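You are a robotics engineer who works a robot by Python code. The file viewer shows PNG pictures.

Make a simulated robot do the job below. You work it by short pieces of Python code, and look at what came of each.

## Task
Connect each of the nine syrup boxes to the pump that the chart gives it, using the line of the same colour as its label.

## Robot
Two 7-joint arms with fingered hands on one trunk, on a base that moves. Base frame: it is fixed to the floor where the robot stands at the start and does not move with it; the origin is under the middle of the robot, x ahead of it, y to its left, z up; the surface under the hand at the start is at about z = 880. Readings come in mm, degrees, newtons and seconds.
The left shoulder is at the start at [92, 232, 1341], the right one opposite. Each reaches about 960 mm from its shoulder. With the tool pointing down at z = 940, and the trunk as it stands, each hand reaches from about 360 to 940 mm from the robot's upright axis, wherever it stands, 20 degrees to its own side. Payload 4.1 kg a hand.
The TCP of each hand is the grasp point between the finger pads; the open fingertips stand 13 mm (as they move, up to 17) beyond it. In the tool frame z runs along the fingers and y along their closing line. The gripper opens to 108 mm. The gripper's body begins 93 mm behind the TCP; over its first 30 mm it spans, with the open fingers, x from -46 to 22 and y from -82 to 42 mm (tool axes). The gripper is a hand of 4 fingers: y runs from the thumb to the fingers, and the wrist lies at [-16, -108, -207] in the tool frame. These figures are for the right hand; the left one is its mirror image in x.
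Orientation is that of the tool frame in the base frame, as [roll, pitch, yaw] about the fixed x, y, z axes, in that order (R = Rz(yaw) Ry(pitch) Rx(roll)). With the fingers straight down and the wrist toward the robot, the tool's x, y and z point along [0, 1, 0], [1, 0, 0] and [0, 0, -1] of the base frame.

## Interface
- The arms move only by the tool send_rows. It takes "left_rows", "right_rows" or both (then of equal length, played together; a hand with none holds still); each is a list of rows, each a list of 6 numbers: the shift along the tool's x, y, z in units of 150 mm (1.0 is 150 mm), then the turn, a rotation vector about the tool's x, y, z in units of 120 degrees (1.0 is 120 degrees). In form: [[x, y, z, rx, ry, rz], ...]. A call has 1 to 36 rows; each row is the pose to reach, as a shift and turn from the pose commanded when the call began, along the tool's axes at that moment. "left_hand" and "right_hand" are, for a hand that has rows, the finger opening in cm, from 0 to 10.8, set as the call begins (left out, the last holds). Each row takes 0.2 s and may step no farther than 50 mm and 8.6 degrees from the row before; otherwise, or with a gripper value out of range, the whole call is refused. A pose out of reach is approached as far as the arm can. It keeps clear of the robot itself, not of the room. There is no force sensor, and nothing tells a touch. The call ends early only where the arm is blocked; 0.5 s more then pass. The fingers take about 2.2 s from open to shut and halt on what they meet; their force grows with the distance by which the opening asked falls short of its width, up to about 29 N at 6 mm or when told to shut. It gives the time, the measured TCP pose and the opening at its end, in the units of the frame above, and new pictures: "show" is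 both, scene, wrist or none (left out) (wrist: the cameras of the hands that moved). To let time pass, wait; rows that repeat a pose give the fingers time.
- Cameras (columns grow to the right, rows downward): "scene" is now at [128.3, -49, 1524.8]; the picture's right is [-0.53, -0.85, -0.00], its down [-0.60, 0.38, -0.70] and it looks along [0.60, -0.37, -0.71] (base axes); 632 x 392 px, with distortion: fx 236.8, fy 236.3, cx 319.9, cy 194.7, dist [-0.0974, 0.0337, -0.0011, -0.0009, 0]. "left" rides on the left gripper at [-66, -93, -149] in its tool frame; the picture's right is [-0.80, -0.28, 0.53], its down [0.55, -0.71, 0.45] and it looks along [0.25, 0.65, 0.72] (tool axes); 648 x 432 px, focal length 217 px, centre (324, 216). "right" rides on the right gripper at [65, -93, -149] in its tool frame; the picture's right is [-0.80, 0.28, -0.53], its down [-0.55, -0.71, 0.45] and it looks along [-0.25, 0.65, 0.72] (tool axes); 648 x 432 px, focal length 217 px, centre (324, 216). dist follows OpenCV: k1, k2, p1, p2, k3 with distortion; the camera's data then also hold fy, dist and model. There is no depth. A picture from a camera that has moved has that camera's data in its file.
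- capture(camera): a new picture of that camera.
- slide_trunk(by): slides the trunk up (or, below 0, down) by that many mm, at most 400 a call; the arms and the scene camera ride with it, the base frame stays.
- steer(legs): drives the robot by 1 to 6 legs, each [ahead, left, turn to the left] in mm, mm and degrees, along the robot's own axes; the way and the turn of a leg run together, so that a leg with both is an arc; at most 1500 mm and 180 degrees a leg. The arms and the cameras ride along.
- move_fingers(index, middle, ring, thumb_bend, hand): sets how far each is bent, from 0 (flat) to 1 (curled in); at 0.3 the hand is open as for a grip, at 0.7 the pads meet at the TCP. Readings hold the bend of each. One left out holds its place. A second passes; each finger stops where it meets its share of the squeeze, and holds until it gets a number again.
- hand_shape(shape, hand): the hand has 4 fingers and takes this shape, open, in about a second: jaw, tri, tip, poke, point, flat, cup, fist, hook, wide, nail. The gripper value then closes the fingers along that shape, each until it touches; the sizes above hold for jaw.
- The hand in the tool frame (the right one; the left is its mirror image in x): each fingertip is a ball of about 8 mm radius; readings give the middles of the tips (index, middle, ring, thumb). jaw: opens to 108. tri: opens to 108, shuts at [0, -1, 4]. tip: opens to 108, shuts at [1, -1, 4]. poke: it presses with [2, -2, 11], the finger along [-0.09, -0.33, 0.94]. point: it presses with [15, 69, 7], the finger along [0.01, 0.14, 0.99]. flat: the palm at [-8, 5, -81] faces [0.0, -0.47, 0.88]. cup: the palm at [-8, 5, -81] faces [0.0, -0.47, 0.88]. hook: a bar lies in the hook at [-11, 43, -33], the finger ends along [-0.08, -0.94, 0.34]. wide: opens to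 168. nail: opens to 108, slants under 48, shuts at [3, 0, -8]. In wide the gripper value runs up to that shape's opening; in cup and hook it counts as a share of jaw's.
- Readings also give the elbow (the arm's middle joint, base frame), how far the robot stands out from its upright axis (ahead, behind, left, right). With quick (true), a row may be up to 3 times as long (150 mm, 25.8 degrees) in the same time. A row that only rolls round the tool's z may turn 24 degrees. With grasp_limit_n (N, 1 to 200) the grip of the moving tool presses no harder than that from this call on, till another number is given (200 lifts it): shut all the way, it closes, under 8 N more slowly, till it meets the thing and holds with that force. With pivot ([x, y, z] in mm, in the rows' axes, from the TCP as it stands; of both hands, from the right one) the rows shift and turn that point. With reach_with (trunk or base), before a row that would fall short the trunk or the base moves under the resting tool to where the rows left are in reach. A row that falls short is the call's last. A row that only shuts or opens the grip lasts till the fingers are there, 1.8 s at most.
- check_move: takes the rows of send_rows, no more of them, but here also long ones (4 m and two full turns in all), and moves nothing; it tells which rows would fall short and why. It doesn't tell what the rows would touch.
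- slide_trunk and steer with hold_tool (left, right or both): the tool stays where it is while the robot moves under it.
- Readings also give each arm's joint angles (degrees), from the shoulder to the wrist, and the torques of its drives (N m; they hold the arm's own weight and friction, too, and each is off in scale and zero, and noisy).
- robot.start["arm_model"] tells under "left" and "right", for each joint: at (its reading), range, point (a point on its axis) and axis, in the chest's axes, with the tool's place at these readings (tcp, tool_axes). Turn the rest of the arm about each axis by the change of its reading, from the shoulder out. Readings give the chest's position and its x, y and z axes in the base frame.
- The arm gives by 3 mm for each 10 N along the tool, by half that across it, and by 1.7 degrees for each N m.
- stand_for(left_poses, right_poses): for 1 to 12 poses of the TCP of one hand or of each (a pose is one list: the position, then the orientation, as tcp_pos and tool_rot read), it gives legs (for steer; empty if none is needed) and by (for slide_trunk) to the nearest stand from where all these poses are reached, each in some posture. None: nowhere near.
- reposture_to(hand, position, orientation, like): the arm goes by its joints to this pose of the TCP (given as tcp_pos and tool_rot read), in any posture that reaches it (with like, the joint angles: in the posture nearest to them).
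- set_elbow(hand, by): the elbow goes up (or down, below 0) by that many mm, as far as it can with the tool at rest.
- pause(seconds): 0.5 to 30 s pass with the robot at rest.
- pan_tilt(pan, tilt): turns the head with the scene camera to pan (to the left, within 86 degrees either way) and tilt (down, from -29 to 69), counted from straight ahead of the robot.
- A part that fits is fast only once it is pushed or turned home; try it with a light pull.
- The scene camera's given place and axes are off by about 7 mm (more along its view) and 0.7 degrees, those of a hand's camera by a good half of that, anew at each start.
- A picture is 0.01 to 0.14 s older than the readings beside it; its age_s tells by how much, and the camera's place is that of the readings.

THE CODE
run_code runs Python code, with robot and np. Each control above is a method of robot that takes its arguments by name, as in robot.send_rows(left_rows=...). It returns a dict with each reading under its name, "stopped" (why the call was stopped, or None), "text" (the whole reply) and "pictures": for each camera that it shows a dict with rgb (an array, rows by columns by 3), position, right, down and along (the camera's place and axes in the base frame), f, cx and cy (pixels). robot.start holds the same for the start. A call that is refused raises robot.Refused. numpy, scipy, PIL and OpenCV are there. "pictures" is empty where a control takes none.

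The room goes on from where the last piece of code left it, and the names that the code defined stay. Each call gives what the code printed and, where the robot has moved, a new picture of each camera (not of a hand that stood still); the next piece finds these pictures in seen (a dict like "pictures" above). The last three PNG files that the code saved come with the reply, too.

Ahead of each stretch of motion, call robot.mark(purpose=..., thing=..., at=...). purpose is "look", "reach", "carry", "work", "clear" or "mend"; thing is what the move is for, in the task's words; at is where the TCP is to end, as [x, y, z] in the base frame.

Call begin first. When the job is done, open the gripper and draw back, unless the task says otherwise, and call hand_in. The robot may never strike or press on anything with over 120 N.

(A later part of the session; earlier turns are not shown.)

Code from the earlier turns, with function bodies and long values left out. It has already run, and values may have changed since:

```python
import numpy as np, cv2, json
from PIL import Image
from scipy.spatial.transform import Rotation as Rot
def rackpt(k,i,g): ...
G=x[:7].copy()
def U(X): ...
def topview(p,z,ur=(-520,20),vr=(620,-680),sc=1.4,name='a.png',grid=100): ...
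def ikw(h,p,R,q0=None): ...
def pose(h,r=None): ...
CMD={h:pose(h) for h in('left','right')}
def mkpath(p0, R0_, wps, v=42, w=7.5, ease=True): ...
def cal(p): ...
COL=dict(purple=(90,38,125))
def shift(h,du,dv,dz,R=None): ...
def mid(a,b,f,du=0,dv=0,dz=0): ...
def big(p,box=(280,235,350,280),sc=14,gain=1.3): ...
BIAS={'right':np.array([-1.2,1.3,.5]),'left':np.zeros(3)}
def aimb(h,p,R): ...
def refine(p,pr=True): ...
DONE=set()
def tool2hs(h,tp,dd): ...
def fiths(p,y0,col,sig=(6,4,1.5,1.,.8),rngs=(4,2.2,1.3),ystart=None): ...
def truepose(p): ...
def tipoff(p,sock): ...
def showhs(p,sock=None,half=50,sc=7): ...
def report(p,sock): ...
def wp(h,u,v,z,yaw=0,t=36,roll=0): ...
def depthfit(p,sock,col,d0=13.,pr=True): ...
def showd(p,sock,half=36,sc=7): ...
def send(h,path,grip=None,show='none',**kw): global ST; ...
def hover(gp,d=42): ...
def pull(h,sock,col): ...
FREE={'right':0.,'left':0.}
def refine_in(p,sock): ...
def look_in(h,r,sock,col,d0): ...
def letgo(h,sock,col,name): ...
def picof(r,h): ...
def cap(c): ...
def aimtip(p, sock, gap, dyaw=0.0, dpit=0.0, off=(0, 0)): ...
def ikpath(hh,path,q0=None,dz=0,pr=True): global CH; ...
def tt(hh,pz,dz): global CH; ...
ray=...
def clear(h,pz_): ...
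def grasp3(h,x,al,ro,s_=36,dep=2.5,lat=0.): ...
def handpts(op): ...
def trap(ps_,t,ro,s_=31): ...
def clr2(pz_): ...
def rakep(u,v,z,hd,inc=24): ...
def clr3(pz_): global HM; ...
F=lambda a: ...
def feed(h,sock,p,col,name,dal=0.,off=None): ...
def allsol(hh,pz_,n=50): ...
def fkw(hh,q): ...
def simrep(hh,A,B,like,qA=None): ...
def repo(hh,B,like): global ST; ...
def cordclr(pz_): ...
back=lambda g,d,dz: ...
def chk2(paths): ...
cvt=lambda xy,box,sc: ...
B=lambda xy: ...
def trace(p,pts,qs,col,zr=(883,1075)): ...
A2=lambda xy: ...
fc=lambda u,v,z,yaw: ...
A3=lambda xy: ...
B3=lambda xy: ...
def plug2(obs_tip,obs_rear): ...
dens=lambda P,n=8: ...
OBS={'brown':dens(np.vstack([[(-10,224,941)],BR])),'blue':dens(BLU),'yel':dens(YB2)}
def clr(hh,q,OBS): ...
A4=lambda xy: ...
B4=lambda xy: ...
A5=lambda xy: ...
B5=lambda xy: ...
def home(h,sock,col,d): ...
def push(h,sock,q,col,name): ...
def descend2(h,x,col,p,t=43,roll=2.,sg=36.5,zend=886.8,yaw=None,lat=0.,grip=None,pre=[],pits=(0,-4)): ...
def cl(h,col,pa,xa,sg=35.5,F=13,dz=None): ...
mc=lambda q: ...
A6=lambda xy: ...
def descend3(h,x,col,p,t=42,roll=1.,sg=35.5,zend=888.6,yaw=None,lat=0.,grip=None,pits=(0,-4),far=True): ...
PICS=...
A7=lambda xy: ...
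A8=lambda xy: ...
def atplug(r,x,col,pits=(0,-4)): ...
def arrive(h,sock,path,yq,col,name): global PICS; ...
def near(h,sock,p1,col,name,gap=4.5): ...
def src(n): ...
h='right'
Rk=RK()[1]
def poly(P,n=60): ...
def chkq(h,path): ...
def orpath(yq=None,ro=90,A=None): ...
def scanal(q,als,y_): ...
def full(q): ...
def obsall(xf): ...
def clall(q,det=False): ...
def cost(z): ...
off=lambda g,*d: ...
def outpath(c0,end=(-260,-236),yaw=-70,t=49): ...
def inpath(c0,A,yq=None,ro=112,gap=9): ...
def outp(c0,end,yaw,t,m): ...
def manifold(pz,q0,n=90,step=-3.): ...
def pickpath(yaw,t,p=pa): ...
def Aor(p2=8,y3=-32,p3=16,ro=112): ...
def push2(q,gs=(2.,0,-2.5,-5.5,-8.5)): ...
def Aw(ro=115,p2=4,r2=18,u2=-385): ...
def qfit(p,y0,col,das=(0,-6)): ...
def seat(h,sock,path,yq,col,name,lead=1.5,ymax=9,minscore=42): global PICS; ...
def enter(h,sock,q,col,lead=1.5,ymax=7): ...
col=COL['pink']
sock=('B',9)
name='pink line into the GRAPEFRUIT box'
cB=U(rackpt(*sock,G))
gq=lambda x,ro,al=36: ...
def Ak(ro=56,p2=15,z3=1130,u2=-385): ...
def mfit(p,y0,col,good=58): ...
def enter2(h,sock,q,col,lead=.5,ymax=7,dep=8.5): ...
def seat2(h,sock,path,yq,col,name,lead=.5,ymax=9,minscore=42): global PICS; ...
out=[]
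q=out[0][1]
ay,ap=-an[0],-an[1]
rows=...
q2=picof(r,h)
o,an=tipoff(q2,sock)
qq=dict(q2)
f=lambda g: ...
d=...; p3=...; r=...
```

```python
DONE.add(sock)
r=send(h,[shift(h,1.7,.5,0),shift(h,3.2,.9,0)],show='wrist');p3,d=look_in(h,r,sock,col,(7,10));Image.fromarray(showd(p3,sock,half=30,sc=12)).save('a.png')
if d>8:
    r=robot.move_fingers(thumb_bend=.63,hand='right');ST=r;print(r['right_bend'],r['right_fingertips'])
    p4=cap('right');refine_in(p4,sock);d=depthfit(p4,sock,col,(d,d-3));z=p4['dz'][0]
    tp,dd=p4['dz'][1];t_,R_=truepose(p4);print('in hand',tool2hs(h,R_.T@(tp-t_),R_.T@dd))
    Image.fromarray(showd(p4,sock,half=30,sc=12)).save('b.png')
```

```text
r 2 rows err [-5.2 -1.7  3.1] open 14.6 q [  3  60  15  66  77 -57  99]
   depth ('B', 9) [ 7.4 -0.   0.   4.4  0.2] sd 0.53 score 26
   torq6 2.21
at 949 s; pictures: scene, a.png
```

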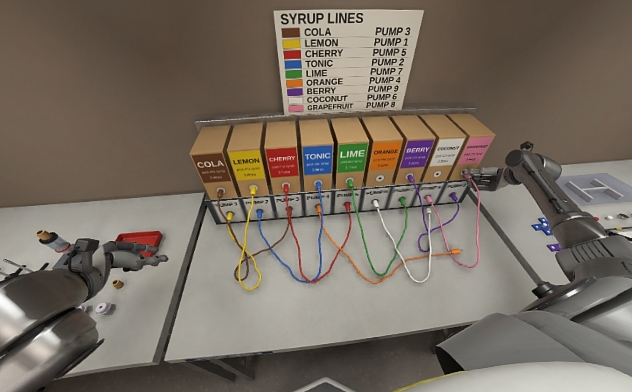

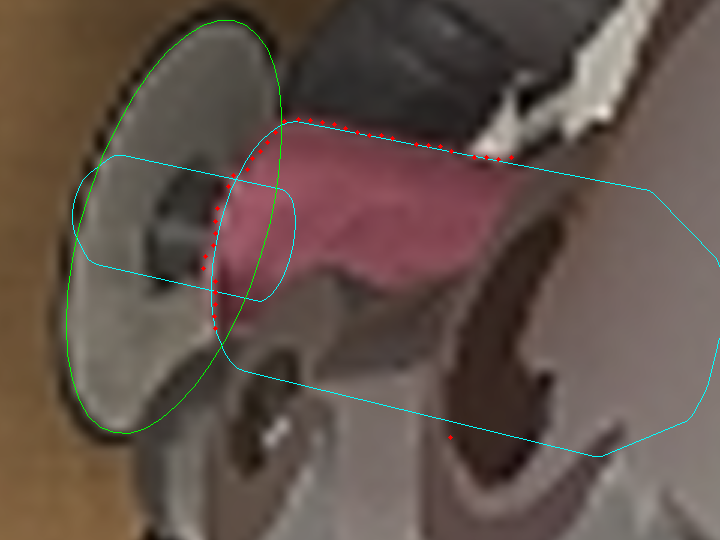

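```python
yv=(CMD[h][1][:,1])@Rk;yv[0]=0;yv/=np.linalg.norm(yv);print(yv)
robot.mark(purpose='work',thing=name,at=list(map(float,shift(h,-16,0,0)[0])))
r=send(h,[shift(h,-3.5,*(yv[1:]*1.2))])
r=robot.move_fingers(thumb_bend=.61,hand='right');ST=r;print(r['right_bend'],r['right_fingertips'])
r=send(h,[shift(h,-.5,*(yv[1:]*2.5)),shift(h,-6,*(yv[1:]*3)),shift(h,-12,*(yv[1:]*3))],show='wrist');p4,d=look_in(h,r,sock,col,(7,4))
tp,dd=p4['dz'][1];t_,R_=truepose(p4);print('in hand',tool2hs(h,R_.T@(tp-t_),R_.T@dd),r['right_fingertips'])
Image.fromarray(showd(p4,sock,half=36,sc=10)).save('b.png')
```

```text
[ 0.  -0.6 -0.8]
r 1 rows err [-2.1 -0.9  3.8] open 14.7 q [  2  60  16  66  77 -57  99]
[0.62, 0.93, 0.77, 0.61] [[-0.7, 15.8, 5.2], [-9.3, -4.1, -51.3], [-27.6, -7.2, -14.7], [-1.6, -27.2, 4.2]]
r 3 rows err [-1.4 -1.5  2.9] open 22.6 q [  0  61  16  68  77 -56 100]
   depth ('B', 9) [ 7.7 -0.7 -0.5  3.7  1.8] sd 0.45 score 49
   torq6 0.54
in hand [45.5  4.6 32.2 -2.8  3. ] [[1.1, 17.0, 5.0], [-9.3, -4.1, -51.3], [-28.3, -6.4, -14.3], [-1.3, -22.3, 3.2]]
at 952 s; pictures: scene, right, b.png
```

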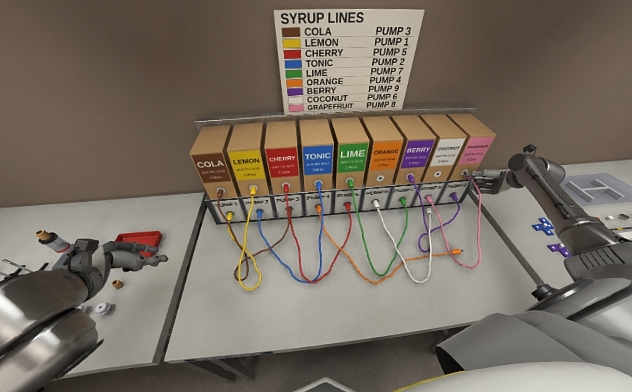

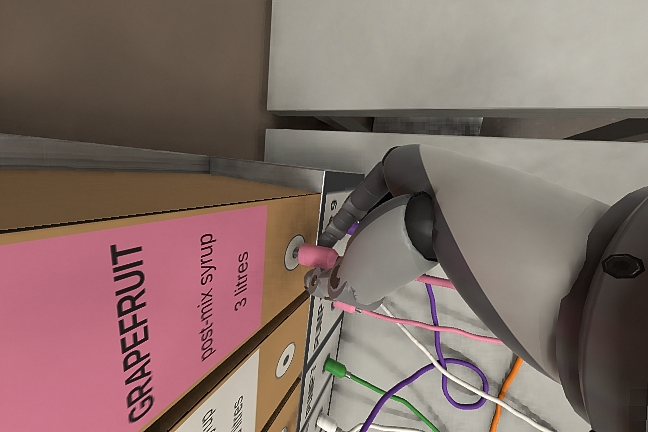

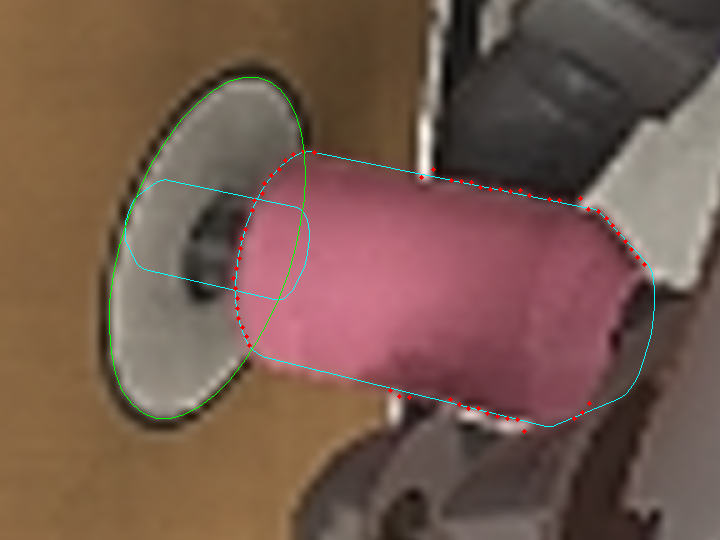

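```python
R_=CMD[h][1];al=np.radians(45);upv=(R_@np.array([np.sin(al),0,-np.cos(al)]))@Rk;upv[0]=0;upv/=np.linalg.norm(upv)
dl=-yv*3.2+upv*2.2;print(dl)
robot.mark(purpose='work',thing=name,at=list(map(float,shift(h,6,dl[1],dl[2])[0])))
r=send(h,[shift(h,-1,dl[1]*.6,dl[2]*.6),shift(h,-1.5,dl[1],dl[2])])
r=robot.move_fingers(thumb_bend=.72,hand='right');ST=r;print(r['right_bend'],r['right_fingertips'])
r=send(h,[shift(h,k,0,0) for k in (1,3.5,6.5,9.5,12,14)],show='wrist');p4,d=look_in(h,r,sock,col,(8,13))
tp,dd=p4['dz'][1];t_,R_=truepose(p4);print('in hand',tool2hs(h,R_.T@(tp-t_),R_.T@dd),r['right_fingertips'])
Image.fromarray(showd(p4,sock,half=36,sc=10)).save('b.png')
```

```text
[0.  0.1 3.9]
r 2 rows err [-0.4 -0.3  1.9] open 21.5 q [ -1  61  16  69  77 -56 100]
[0.56, 0.93, 0.77, 0.7] [[-0.3, 22.2, 7.3], [-9.3, -4.1, -51.3], [-28.3, -6.4, -14.3], [1.2, -5.7, 4.2]]
r 6 rows err [-8.9  1.1  7. ] open 13.7 q [  2  61  15  66  78 -57  99]
   depth ('B', 9) [ 7.3 -0.8 -0.3  5.4  0.9] sd 0.53 score 21
   torq6 3.1
in hand [47.3  4.4 25.3  5.6  0.6] [[0.4, 22.4, 6.2], [-9.3, -4.1, -51.3], [-28.3, -6.4, -14.3], [0.8, -7.1, 3.7]]
at 956 s; pictures: scene, right, b.png
```

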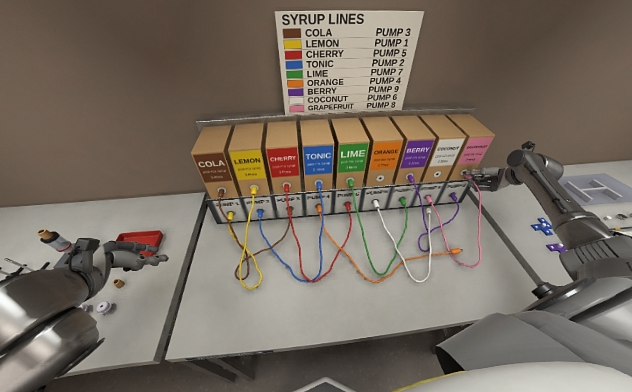

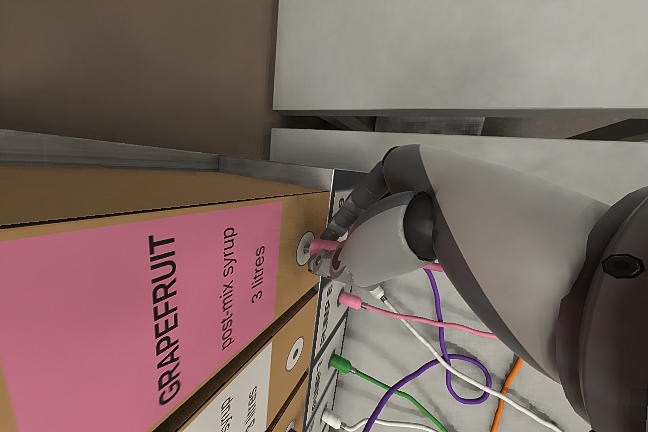

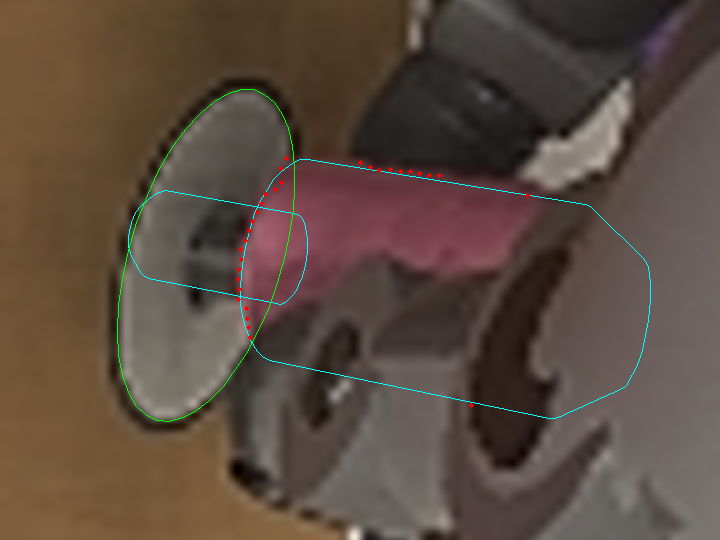

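```python
robot.mark(purpose='mend',thing=name,at=list(map(float,shift(h,-7,2.5,4.5)[0])))
r=send(h,[shift(h,-4,1.5,2.5),shift(h,-7,2.8,4.6)],show='wrist');p4,d=look_in(h,r,sock,col,(8,))
tp,dd=p4['dz'][1];t_,R_=truepose(p4);print('in hand',tool2hs(h,R_.T@(tp-t_),R_.T@dd),r['right_fingertips'],r['right_joint torques'])
pc=t_+R_@np.array(r['right_fingertips'])[[0,3]].mean(0);print('pinch centre rel socket',(pc-rackpt(*sock,G))@Rk)
Image.fromarray(showd(p4,sock,half=36,sc=10)).save('b.png')
```

```text
r 2 rows err [-0.5  2.3  4.4] open 13.6 q [  0  61  16  69  77 -56 101]
   depth ('B', 9) [ 7.3 -0.6 -0.2  5.3  1.3] sd 0.53 score 23
   torq6 1.13
in hand [47.3  4.1 25.   8.5  0.7] [[-0.9, 24.6, 7.8], [-9.3, -4.1, -51.3], [-28.3, -6.4, -14.3], [1.6, -4.6, 2.6]] [4.4, 17.6, 5.38, 4.21, -0.76, 1.13, 0.31]
pinch centre rel socket [-16.4  -1.9  -2.4]
at 957 s; pictures: scene, b.png
```

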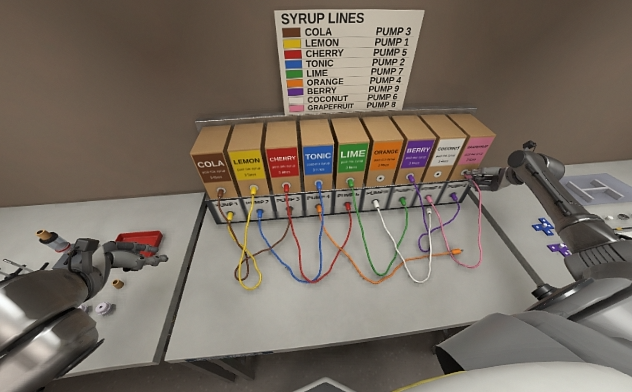

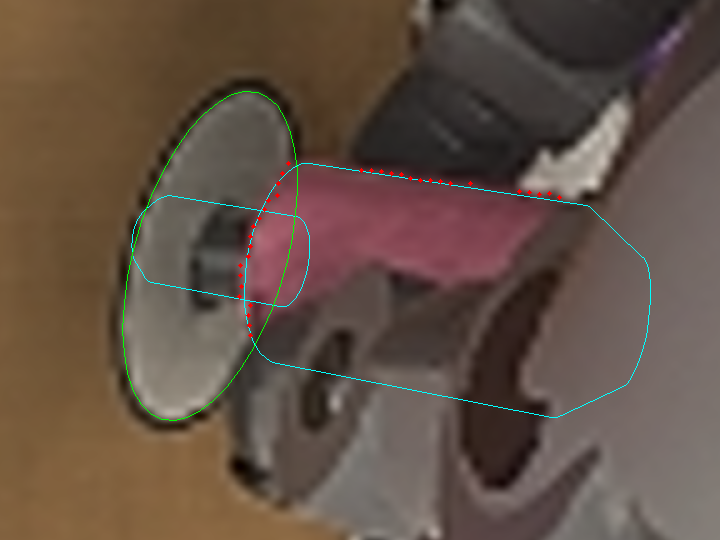

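```python
robot.mark(purpose='mend',thing=name,at=list(map(float,shift(h,-10,*(upv[1:]*32))[0])))
r=robot.move_fingers(thumb_bend=.56,ring=.48,hand='right');ST=r;print(r['right_bend'],r['right_fingertips'])
dy=yv*8
r=send(h,[shift(h,-2,*(dy[1:]*.7)),shift(h,-5,*(dy[1:]+upv[1:]*8)),shift(h,-9,*(dy[1:]+upv[1:]*22)),shift(h,-10,*(dy[1:]+upv[1:]*34))],show='both');p4,d=look_in(h,r,sock,col,(7,4));print(r['right_bend'],r['right_fingertips'])
tp,dd=p4['dz'][1];t_,R_=truepose(p4);print('in hand',tool2hs(h,R_.T@(tp-t_),R_.T@dd))
Image.fromarray(showd(p4,sock,half=36,sc=10)).save('b.png');Image.fromarray(big(r['pictures']['scene'],(450,150,520,205),14,1.3)).save('a.png')
```

```text
[0.55, 0.93, 0.51, 0.56] [[-0.9, 24.6, 7.8], [-9.3, -4.1, -51.3], [-28.4, 34.0, 1.1], [-3.3, -26.7, 2.6]]
r 4 rows err [ 0.3 -0.1  1.4] open 36.2 q [  1  63  18  64  81 -59  95]
   depth ('B', 9) [ 6.  -0.4 -0.2  1.1  1.2] sd 0.51 score 28
   torq6 0.74
[0.55, 0.93, 0.48, 0.56] [[-0.9, 24.6, 7.8], [-9.3, -4.1, -51.3], [-27.6, 37.7, 0.7], [-3.3, -26.7, 2.6]]
in hand [ 43.7   6.6  34.4  -3.1 -34. ]
at 960 s; pictures: scene, right, b.png, a.png
```

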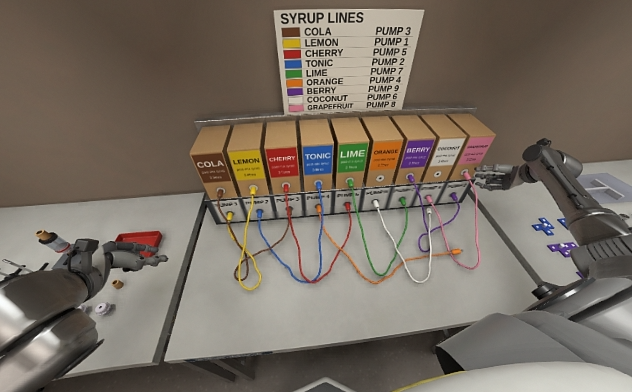

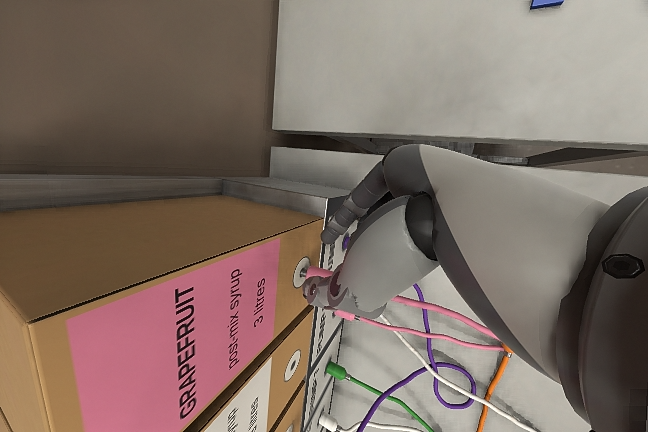

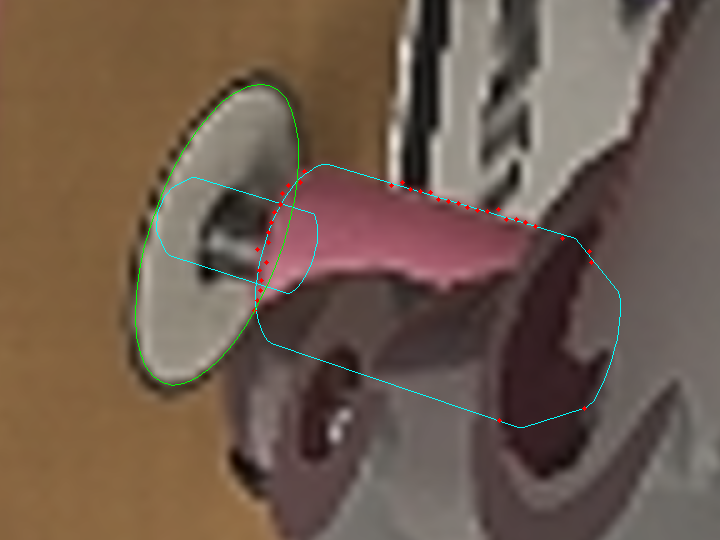

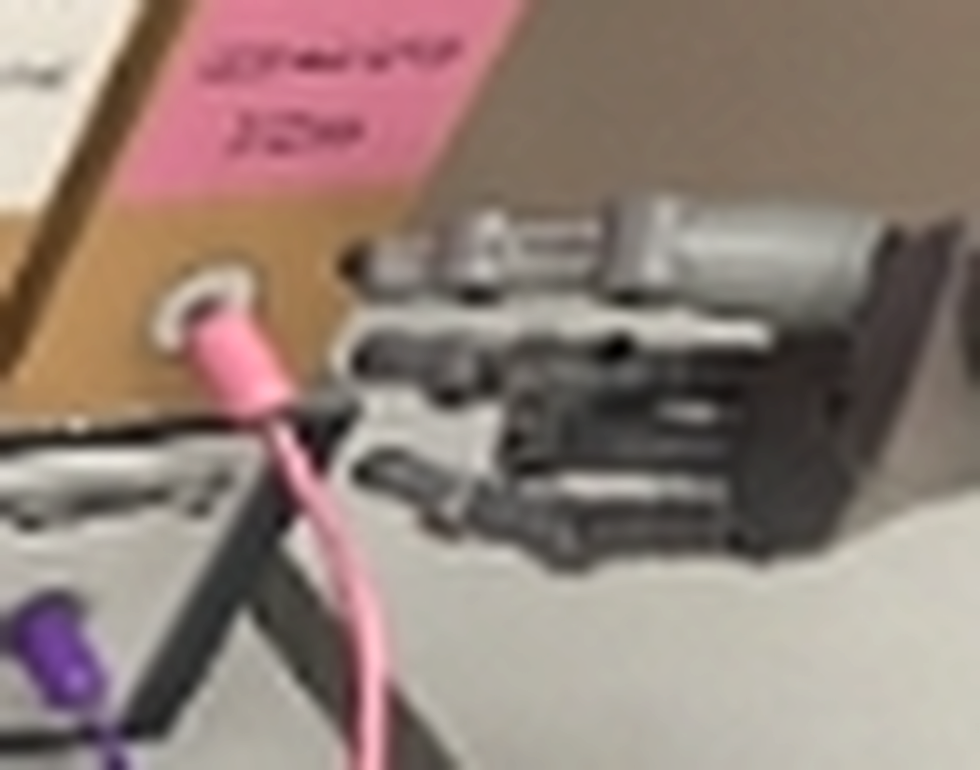

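```python
xs=np.array([*(cB+[6.5,0,0]),0,0.]);xs[3]=0;xs[4]=2
tgt=aimb(h,*grasp3(h,xs,42,54,35,1.5));print(BIAS[h],(tgt[0]-CMD[h][0])@Rk,np.degrees(Rot.from_matrix(tgt[1]@CMD[h][1].T).magnitude()))
robot.mark(purpose='reach',thing=name,at=list(map(float,tgt[0])))
r=robot.hand_shape(shape='tip',hand='right') if 0 else send(h,[CMD[h]]*3,grip=3.3,grasp_limit_n=200)
print(r['right_shape'],r['right_bend'],r['right_fingertips'],r['time_s'])
```

```text
[ 0.  -0.5  0.6] [ -0.6  33.6 -17.9] 6.302966333205531
r 3 rows err [-0.2  0.1  1.8] open 33.1 q [  1  63  18  64  81 -59  96]
tip [0.58, 0.93, 0.95, 0.58] [[-0.6, 23.9, 4.3], [-9.3, -4.1, -51.3], [-26.7, -6.8, -59.8], [-2.1, -24.9, 2.9]] 961.0
at 961 s; pictures: scene
```

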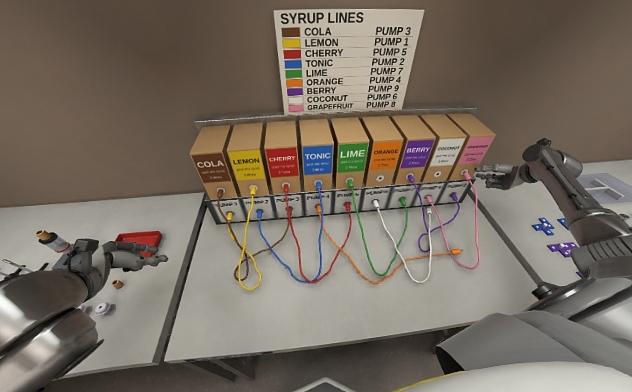

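```python
r=send(h,[mid(CMD[h],tgt,.35),mid(CMD[h],tgt,.75),mid(CMD[h],tgt,.95),tgt],show='wrist');p4,d=look_in(h,r,sock,col,(7,4));FREE[h]=((pose(h)[0]-CMD[h][0])@Rk)[0]
tp,dd=p4['dz'][1];t_,R_=truepose(p4);yy=tool2hs(h,R_.T@(tp-t_),R_.T@dd);print('in hand',yy)
pc=t_+R_@np.array([0,-.5,4]);print('pinch centre rel socket',(pc-rackpt(*sock,G))@Rk)
Image.fromarray(showd(p4,sock,half=36,sc=10)).save('b.png')
```

```text
r 4 rows err [0.4 1.3 3.4] open 33.1 q [ -1  62  14  73  73 -59 110]
   depth ('B', 9) [ 6.1  0.1 -0.5  0.4  1.8] sd 0.34 score 54
   torq6 0.52
in hand [42.2  0.1 34.7  3.3  3.4]
pinch centre rel socket [-28.6   4.9  -0.3]
at 962 s; pictures: scene, right, b.png
```

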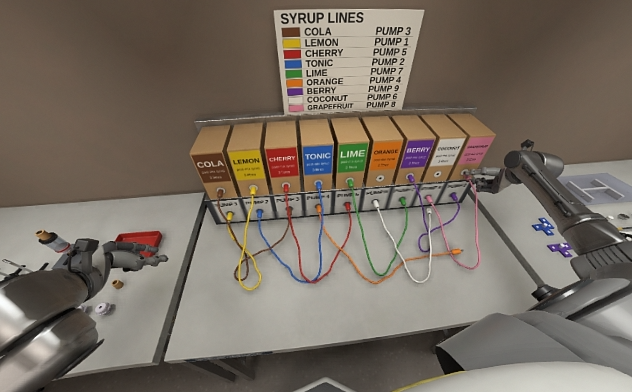

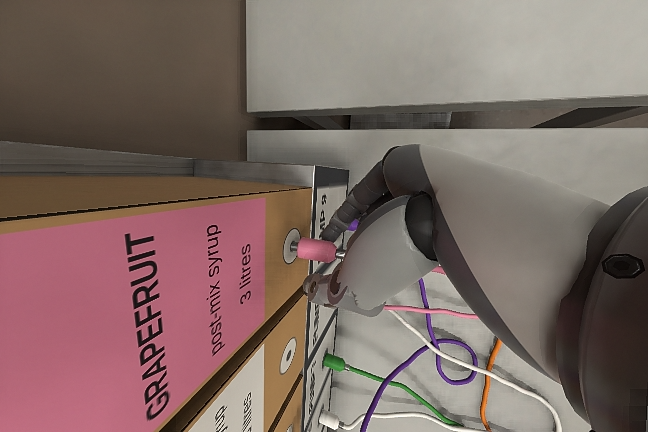

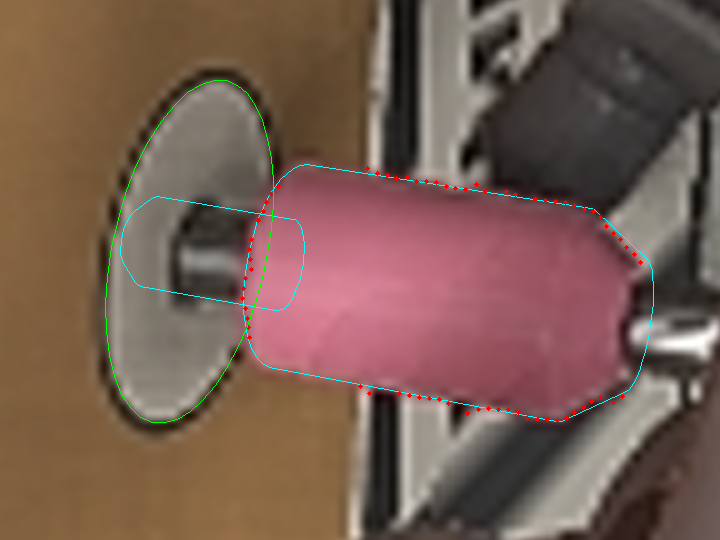

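```python
robot.mark(purpose='work',thing=name,at=list(map(float,shift(h,8,-3.9,-1.4)[0])))
c=shift(h,0,-3.9,-1.4)
r=send(h,[c]*4,grip=0,grasp_limit_n=13,show='wrist');p4,d=look_in(h,r,sock,col,(6,));print(r['right_fingertips'])
t_,R_=truepose(p4);pc=t_+R_@np.array(r['right_fingertips'])[[0,3]].mean(0);e=(pc-rackpt(*sock,G))@Rk;print('pinch centre rel socket',e)
tips=np.array(r['right_fingertips'])
if 26<np.linalg.norm(tips[0]-tips[3])<35 and np.hypot(e[1],e[2])<4:
    c1=np.clip(-e[1:]*.5+[.3,-.2],-1.5,1.5)
    r=send(h,[shift(h,k,*c1) for k in (1,4,7.5,11,14,15.5)],grasp_limit_n=22,show='wrist');p4,d=look_in(h,r,sock,col,(8,13));print(r['right_fingertips'])
Image.fromarray(showd(p4,sock,half=36,sc=10)).save('b.png')
```

```text
r 4 rows err [-0.2  0.4  2.6] open 14.9 q [ -1  62  14  71  74 -59 109]
   depth ('B', 9) [ 6.1 -0.1 -0.2 -0.8  1.6] sd 0.44 score 39
   torq6 0.75
[[0.4, 17.3, 5.4], [-9.3, -4.1, -51.3], [-26.7, -6.8, -59.8], [-0.8, -14.5, 3.2]]
pinch centre rel socket [-28.9  -0.7  -3.1]
r 6 rows err [-6.  -1.9  4.8] open 13.1 q [  2  63  12  68  74 -60 107]
   depth ('B', 9) [13.4 -0.1 -0.2 -1.   1.8] sd 0.31 score 44
   torq6 3.65
[[0.4, 14.8, 4.5], [-9.4, -3.6, -62.9], [-26.8, -4.7, -71.2], [0.7, -11.7, 2.4]]
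at 965 s; pictures: scene, right, b.png
```

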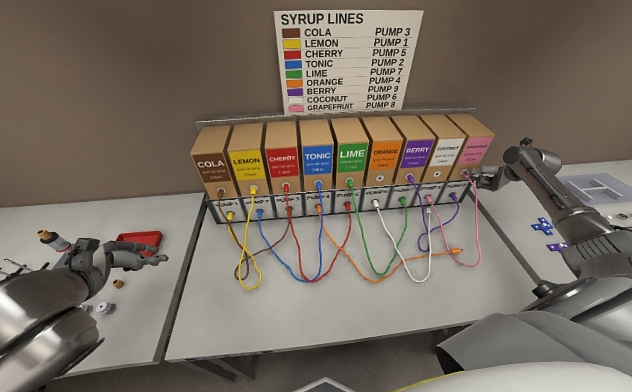

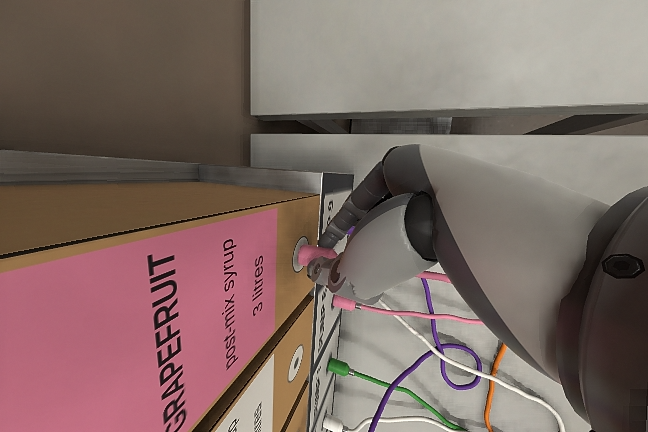

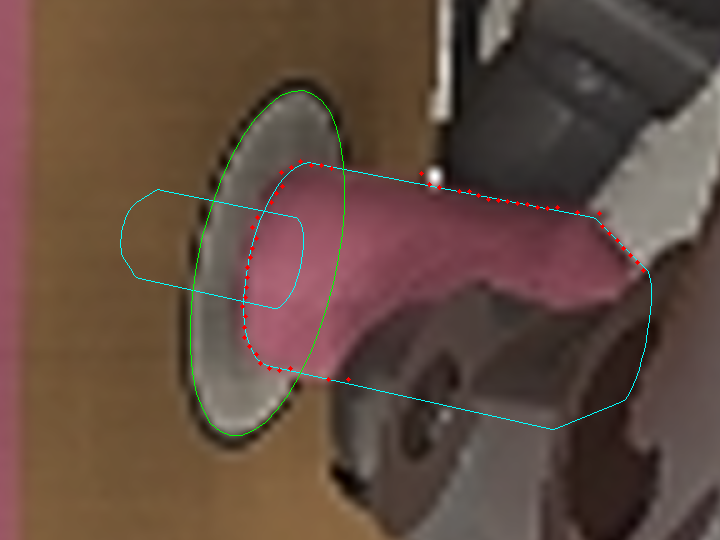

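```python
ok=pull(h,sock,col);print(ok)
Image.fromarray(showd(PICS[-1],sock,half=36,sc=10)).save('b.png')
if ok: p5,d=letgo(h,sock,col,name)
```

```text
r 2 rows err [ 1.2 -1.5  4.1] open 12.7 q [  1  63  13  70  74 -60 108]
   depth ('B', 9) [13.1  0.  -0.1 -0.5  0.7] sd 0.4 score 41
   torq6 0.49
True
r 5 rows err [-1.7  0.2  2.8] open 31.2 q [  0  64  15  68  76 -61 106]
   depth ('B', 9) [13.3  0.  -0.2 -0.3 -0.1] sd 0.41 score 34
at 968 s; pictures: scene, right, b.png, c.png
```

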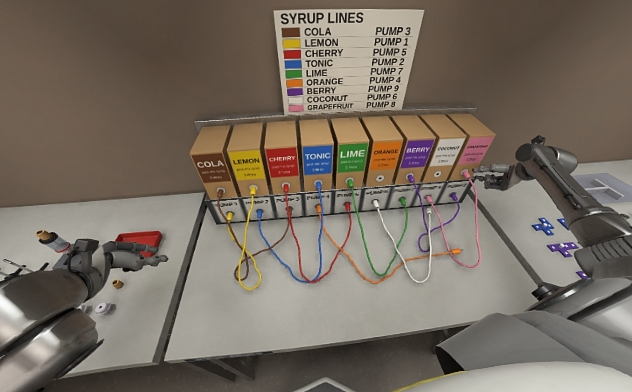

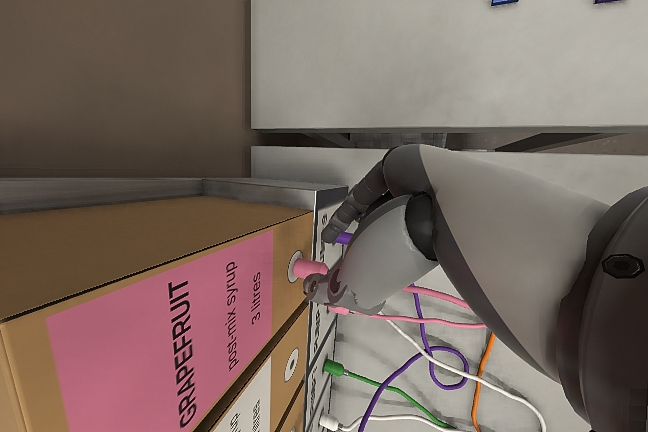

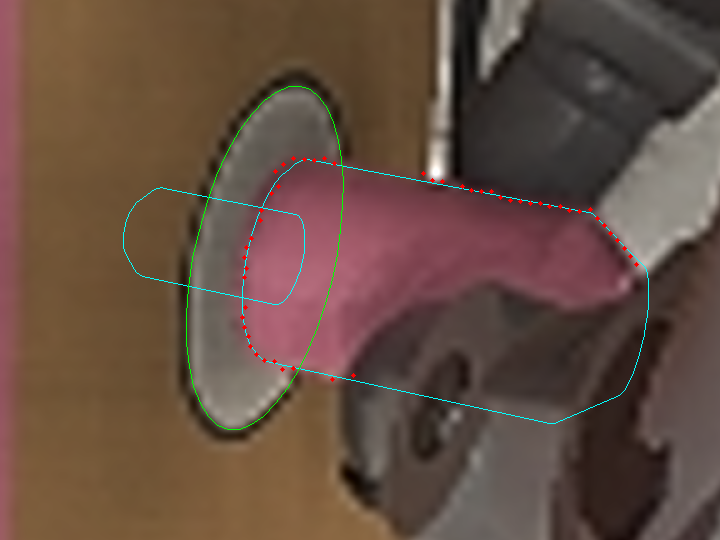

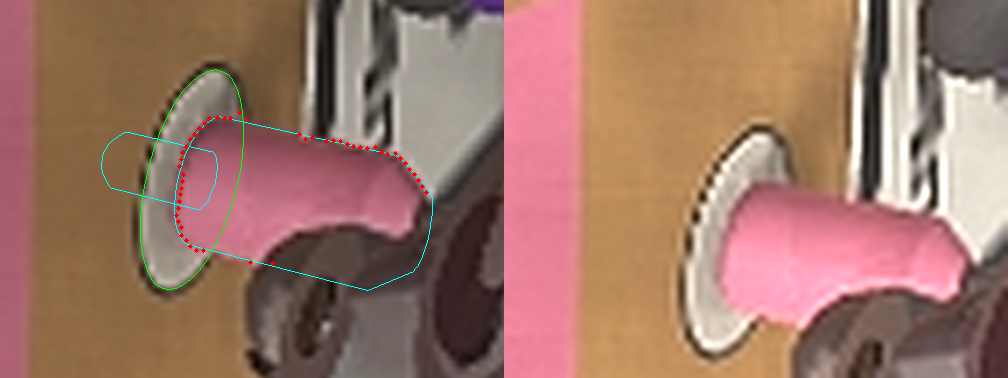

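```python
ps=cap('scene');pr=cap('right');refine(pr,False)
topview(cal(ps),886,ur=(-470,20),vr=(200,-580),sc=1.6,name='a.png')
topview(cal(pr),886,ur=(-400,20),vr=(0,-580),sc=2,name='b.png')
Image.fromarray(big(ps,(340,150,520,300),7,1.1)).save('c.png')
```

```text
at 968 s; pictures: a.png, b.png, c.png
```

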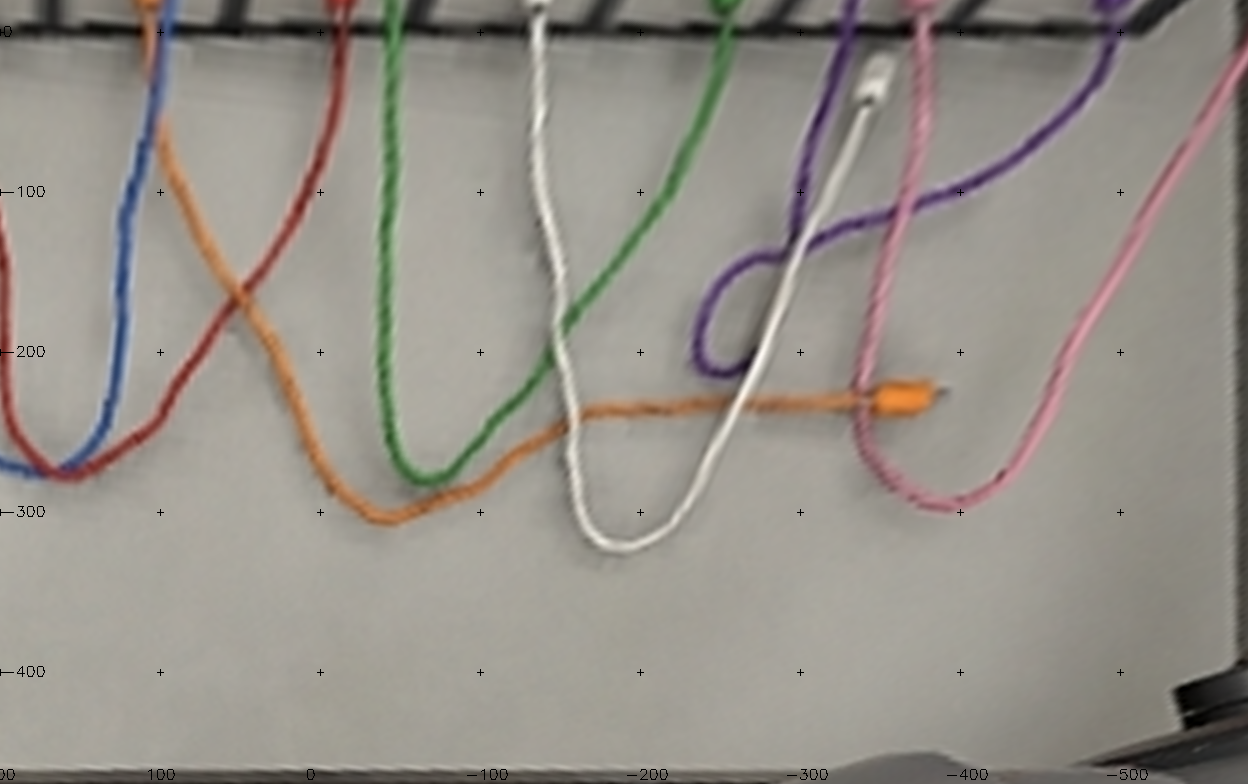

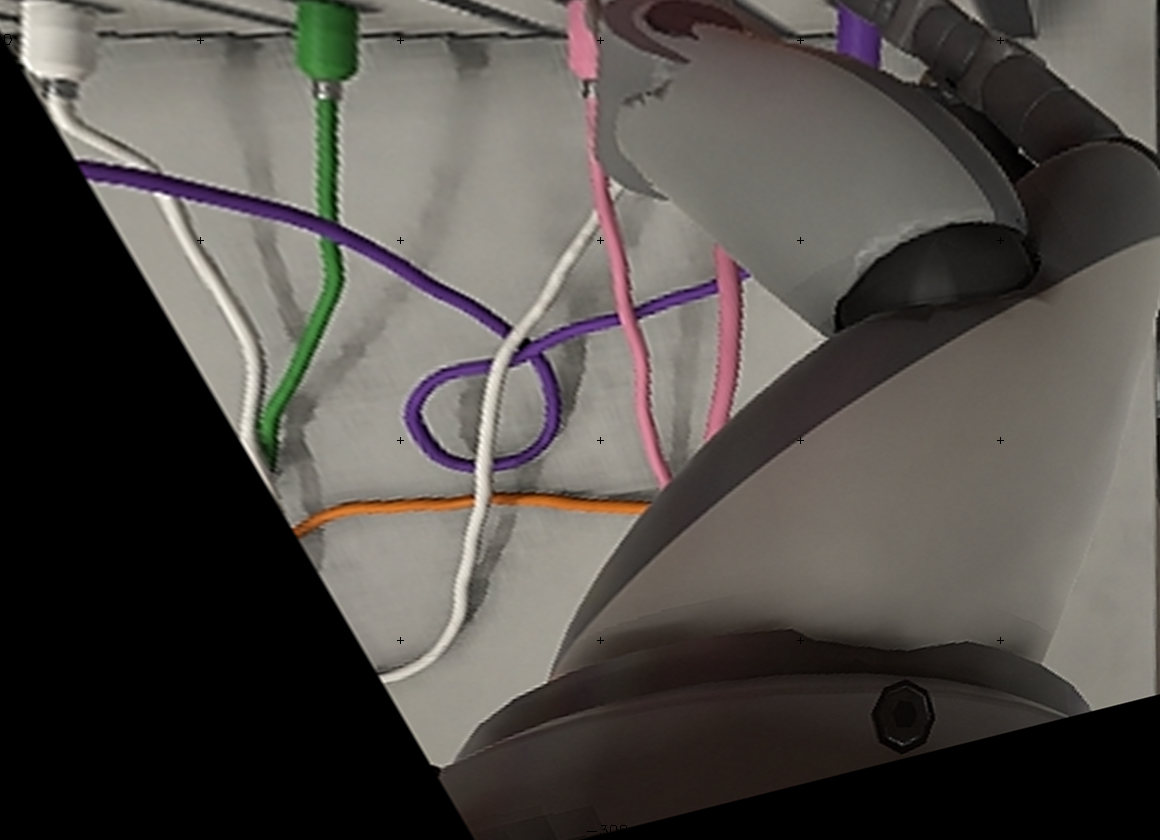

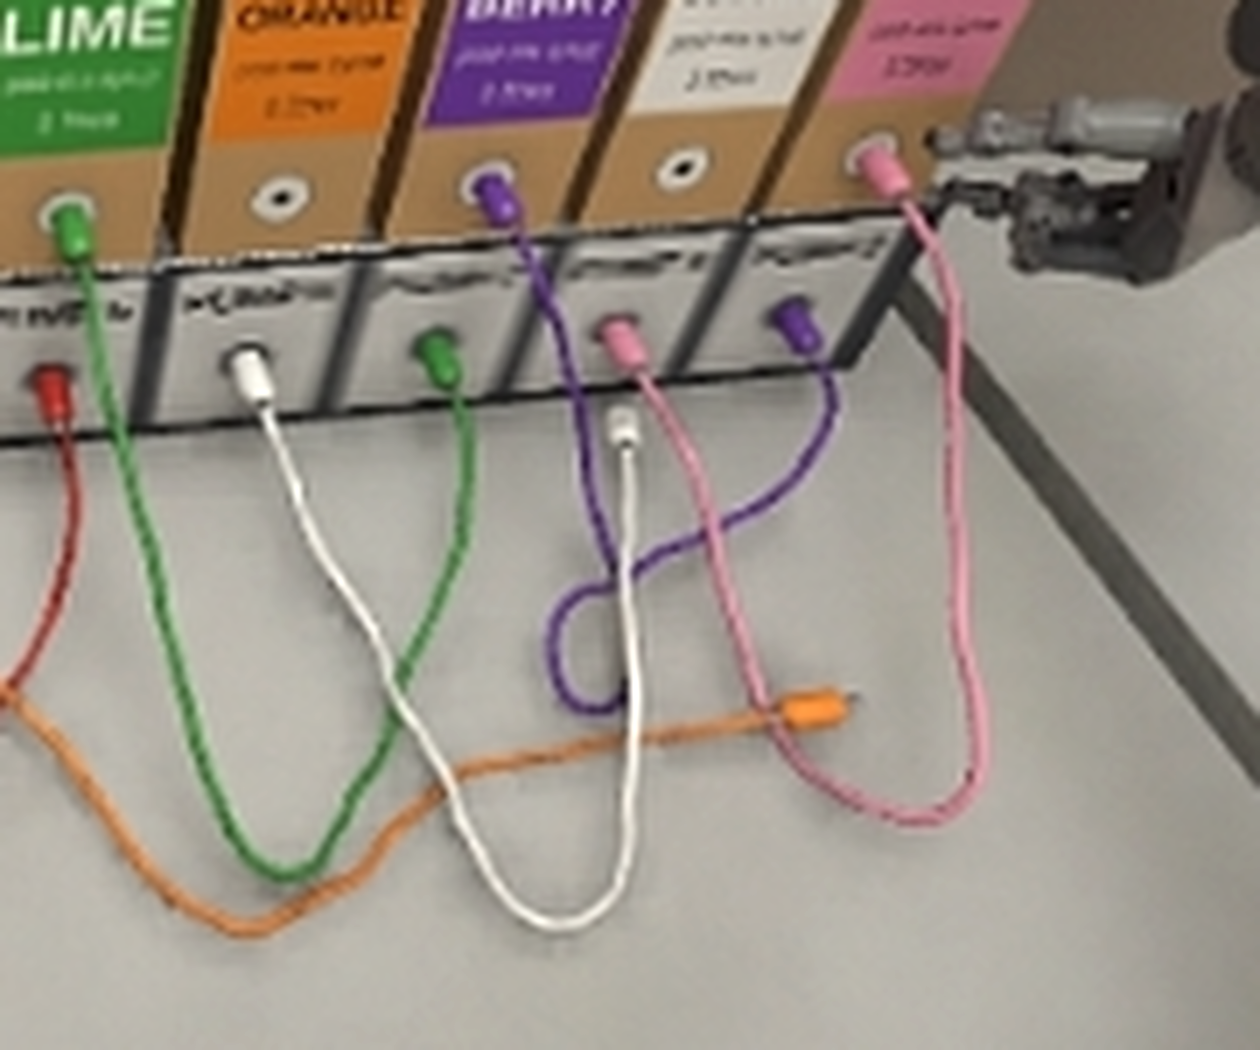

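```python
def cross(ps,pts,pw,P2):
    # pts: scene pixels; P2: polyline (u,v) in the top view (z=886) of camera pw
    o2=U(cal(pw)['position']);Q=poly(np.c_[P2,np.full(len(P2),886.)],300);out=[]
    for uv in pts:
        o,d=ray(cal(ps),*uv);zs=np.arange(878,1075,.5);X=U(o+np.outer((zs-o[2])/d[2],d))
        Y=o2+(X-o2)*((886-o2[2])/(X[:,2]-o2[2]))[:,None];D=np.linalg.norm(Y[:,None,:2]-Q[None,:,:2],axis=2).min(1);i=D.argmin();out.append([*X[i],D[i]])
    return np.array(out)
box=(340,150,520,300)
wpts=cvt([(625,520),(625,580),(633,650),(634,720),(632,770),(630,800),(626,840),(622,870),(595,915)],box,7)
P2=np.array([(610,210),(565,270),(520,335),(497,380),(487,450),(483,520),(470,575),(458,625),(425,665),(385,680)]);P2=np.c_[20-P2[:,1]/2,-P2[:,0]/2]
Xw=cross(ps,wpts,pr,P2);print(Xw.round(0))
Xp=trace(ps,cvt([(935,250),(953,320),(955,400),(955,480),(958,600),(690,450),(720,560),(760,690)],box,7),[pr],COL['pink'])
print(U(cal(ps)['position']),U(cal(pr)['position']))
```

```text
[[-116. -300.  912.    0.]
 [-159. -277.  920.    0.]
 [-197. -267.  914.    0.]
 [-231. -256.  903.    0.]
 [-254. -247.  897.    0.]
 [-268. -241.  894.    0.]
 [-286. -233.  888.    0.]
 [-300. -225.  886.    0.]
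 [-317. -206.  880.    0.]]
[([-86, -428, 1072], 0.5)]
[([-107, -441, 1040], 0.8), ([-120, -425, 1056], 0.5)]
[([-143, -429, 1021], 0.9), ([-154, -416, 1034], 0.5), ([-74, -517, 935], 0.5)]
[([-156, -446, 972], 0.2)]
[([-248, -372, 1008], 0.5), ([-238, -388, 990], 0.2)]
[([-93, -340, 938], 0.8)]
[([-150, -338, 915], 0.8)]
[([-217, -336, 892], 0.7)]
[-613.4  172.  1612.5] [ -87.2 -538.2 1236.5]
at 968 s; pictures: none, as the robot has not moved
```

```python
OBS['pink']=poly([(-10,-336,941),(-93,-340,936),(-150,-338,915),(-217,-336,890),(-270,-348,885),(-297,-395,885),(-275,-420,900),(-225,-430,945),(-160,-435,1005),(-107,-441,1040),(-45,-448,1060),(-10,-448,1061)],120)
OBS['orange']=poly([(-45,112,941),(-165,50,895),(-280,-5,885),(-305,-42,885),(-280,-105,885),(-238,-165,885),(-232,-260,885),(-229,-345,892),(-226,-385,890)],90)
sub={k:OBS[k] for k in ['green','green7','purple','purple9','redP','orange','blue','redB','pink']}
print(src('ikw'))
for yaw,t,ro in [(-24,30,5),(-24,20,10),(-24,36,10),(-35,30,10)]:
    q=wp(h,-262,-244,892,yaw,t,ro);print(yaw,t,ro,tt(h,q,0),clr(h,q,sub))
for X in [(-320,-190,1135),(-350,-110,1020),(-385,-30,895)]:
    for yaw in (-50,-70,-90):
        print(X,yaw,[tt(h,wp(h,*X,yaw,t,ro),0) for t,ro in ((30,5),(30,30),(15,20))])
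```

```text
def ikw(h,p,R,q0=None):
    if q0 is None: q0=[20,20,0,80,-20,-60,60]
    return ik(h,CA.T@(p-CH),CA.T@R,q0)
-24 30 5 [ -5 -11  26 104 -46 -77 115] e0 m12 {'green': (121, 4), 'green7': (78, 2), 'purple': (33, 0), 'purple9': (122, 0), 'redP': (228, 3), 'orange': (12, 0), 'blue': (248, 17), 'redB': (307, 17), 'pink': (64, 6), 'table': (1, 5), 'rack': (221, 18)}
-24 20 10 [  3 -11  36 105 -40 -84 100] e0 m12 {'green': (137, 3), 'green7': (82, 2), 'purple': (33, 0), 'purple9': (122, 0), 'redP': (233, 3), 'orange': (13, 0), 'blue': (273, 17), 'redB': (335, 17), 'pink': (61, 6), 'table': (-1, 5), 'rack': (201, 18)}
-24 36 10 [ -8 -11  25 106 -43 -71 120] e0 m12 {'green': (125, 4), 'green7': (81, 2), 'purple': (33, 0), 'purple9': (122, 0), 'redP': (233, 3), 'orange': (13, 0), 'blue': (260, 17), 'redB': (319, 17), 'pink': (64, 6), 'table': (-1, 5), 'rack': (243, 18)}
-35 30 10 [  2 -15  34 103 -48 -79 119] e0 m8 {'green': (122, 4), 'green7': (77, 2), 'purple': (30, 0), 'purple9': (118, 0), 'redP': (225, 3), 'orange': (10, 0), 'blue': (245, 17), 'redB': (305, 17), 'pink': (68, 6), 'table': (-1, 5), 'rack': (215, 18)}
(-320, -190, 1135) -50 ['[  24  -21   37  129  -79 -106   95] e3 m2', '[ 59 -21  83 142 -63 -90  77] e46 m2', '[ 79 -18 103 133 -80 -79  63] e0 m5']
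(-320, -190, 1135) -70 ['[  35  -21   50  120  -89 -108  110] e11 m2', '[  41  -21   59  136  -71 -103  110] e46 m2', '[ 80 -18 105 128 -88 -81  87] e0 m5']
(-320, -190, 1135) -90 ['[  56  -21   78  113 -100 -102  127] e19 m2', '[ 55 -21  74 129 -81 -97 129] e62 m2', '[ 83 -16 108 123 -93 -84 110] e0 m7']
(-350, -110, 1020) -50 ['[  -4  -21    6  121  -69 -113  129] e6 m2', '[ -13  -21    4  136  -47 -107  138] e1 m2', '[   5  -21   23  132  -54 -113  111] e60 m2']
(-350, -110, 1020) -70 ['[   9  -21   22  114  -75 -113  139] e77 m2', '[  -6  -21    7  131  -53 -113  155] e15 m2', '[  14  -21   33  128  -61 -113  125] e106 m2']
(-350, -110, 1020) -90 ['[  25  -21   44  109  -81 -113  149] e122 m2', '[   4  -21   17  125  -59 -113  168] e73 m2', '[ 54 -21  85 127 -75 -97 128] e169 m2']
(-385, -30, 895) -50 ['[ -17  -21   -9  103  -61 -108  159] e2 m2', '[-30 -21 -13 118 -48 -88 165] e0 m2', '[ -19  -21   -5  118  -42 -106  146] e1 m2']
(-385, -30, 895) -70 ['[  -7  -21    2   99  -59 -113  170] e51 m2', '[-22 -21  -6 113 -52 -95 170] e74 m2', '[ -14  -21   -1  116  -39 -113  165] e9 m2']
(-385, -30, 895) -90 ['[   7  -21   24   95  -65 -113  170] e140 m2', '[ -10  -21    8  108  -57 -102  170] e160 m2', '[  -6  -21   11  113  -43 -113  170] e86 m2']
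at 968 s; pictures: none, as the robot has not moved
```

```python
CH=np.array(ST['chest position'])
print('most negative heading reachable (t=38, roll 1), rows u, cols v')
vs_=[-150,-220,-290,-360,-430,-500];print('     ',vs_)
for u_ in (-280,-320,-360,-400):
    row=[]
    for v_ in vs_:
        q0=[-15,0,10,105,-30,-70,110];last=None
        for yaw in range(10,-150,-8):
            q_,e,m=ikw(h,*wp(h,u_,v_,890,yaw,38,1),list(q0))
            if e>1.5 or m<3: break
            q0=q_;last=(yaw,int(q_[2]))
        row.append(last)
    print(u_,row)
print(robot.start['arm_model']['right'] if 0 else [j['range'] for j in robot.start['arm_model']['right']['joints']] if 'joints' in robot.start['arm_model']['right'] else robot.start['arm_model']['right'].keys())
```

```text
most negative heading reachable (t=38, roll 1), rows u, cols v
      [-150, -220, -290, -360, -430, -500]
-280 [(-46, 16), (-62, 41), (-94, 81), (-94, 81), (-94, 81), (-94, 77)]
-320 [(-46, 11), (-54, 28), (-102, 87), (-102, 87), (-102, 86), (-102, 83)]
-360 [(-46, 6), (-46, 17), (-54, 38), (-110, 93), (-110, 91), (-110, 87)]
-400 [(-46, 2), (-46, 13), (-46, 28), (-118, 98), (-118, 96), (-110, 91)]
dict_keys(['at', 'range', 'point', 'axis', 'slides', 'tcp', 'tool_axes'])
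at 968 s; pictures: none, as the robot has not moved
```

```python
name='white line';col=None
Lp=(-206,-264,908.5)
g0=wp(h,*Lp,-17,30,6);print(tt(h,g0,0),clr(h,g0,sub))
pre=hover(g0,50)
way=[wp(h,-70,-490,1105,0,42,50),wp(h,-190,-420,1105,-4,38,34),wp(h,-250,-290,1030,-12,32,14),pre]
path=mkpath(*CMD[h],way,v=46,w=8.2);print(len(path),[mc(q_) for q_ in path],chkq(h,path+[g0]));o_=ikpath(h,path+[g0])
lay=[wp(h,-240,-252,975,-20,30,8),wp(h,-315,-235,1050,-32,30,12),wp(h,-375,-222,1058,-42,30,14),wp(h,-425,-182,985,-42,30,12),wp(h,-452,-160,892,-40,30,6)]
p2=mkpath(*g0,lay,v=30,w=6);o2=ikpath(h,p2,o_[-1][2]);print([o[2] for o in o2[::3]],[round(o[1]) for o in o2]);print(chkq(h,path+[g0]+p2))
print([round(np.linalg.norm(U(q_[0])-[-45,-112,941])) for q_ in p2])
```

```text
[  2  -7  31 101 -40 -74 104] e0 m16 {'green': (143, 17), 'green7': (70, 1), 'purple': (2, 0), 'purple9': (64, 0), 'redP': (226, 3), 'orange': (16, 5), 'blue': (264, 17), 'redB': (329, 17), 'pink': (41, 5), 'table': (17, 5), 'rack': (176, 18)}
12 [32, 53, 62, 64, 73, 86, 100, 117, 122, 87, 61, 47] (True, 'every row is in reach')
max err 0 bad rows [] min margin 11 last [2, -7, 32, 101, -41, -74, 104]
max err 3 bad rows [] min margin 2 last [-34, -18, -1, 118, -54, -87, 143]
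[[2, -8, 32, 103, -41, -76, 103], [4, -12, 34, 118, -43, -87, 96], [10, -20, 40, 132, -50, -95, 90], [-6, -21, 25, 140, -52, -103, 106], [-27, -21, 6, 133, -51, -95, 128], [-34, -18, -1, 120, -54, -88, 141]] [15, 14, 13, 11, 8, 6, 3, 2, 2, 2, 2, 2, 2, 3, 4, 5, 5]
(True, 'every row is in reach')
[227, 231, 241, 255, 273, 294, 318, 342, 366, 380, 385, 389, 395, 401, 408, 413, 415]
at 968 s; pictures: scene
```

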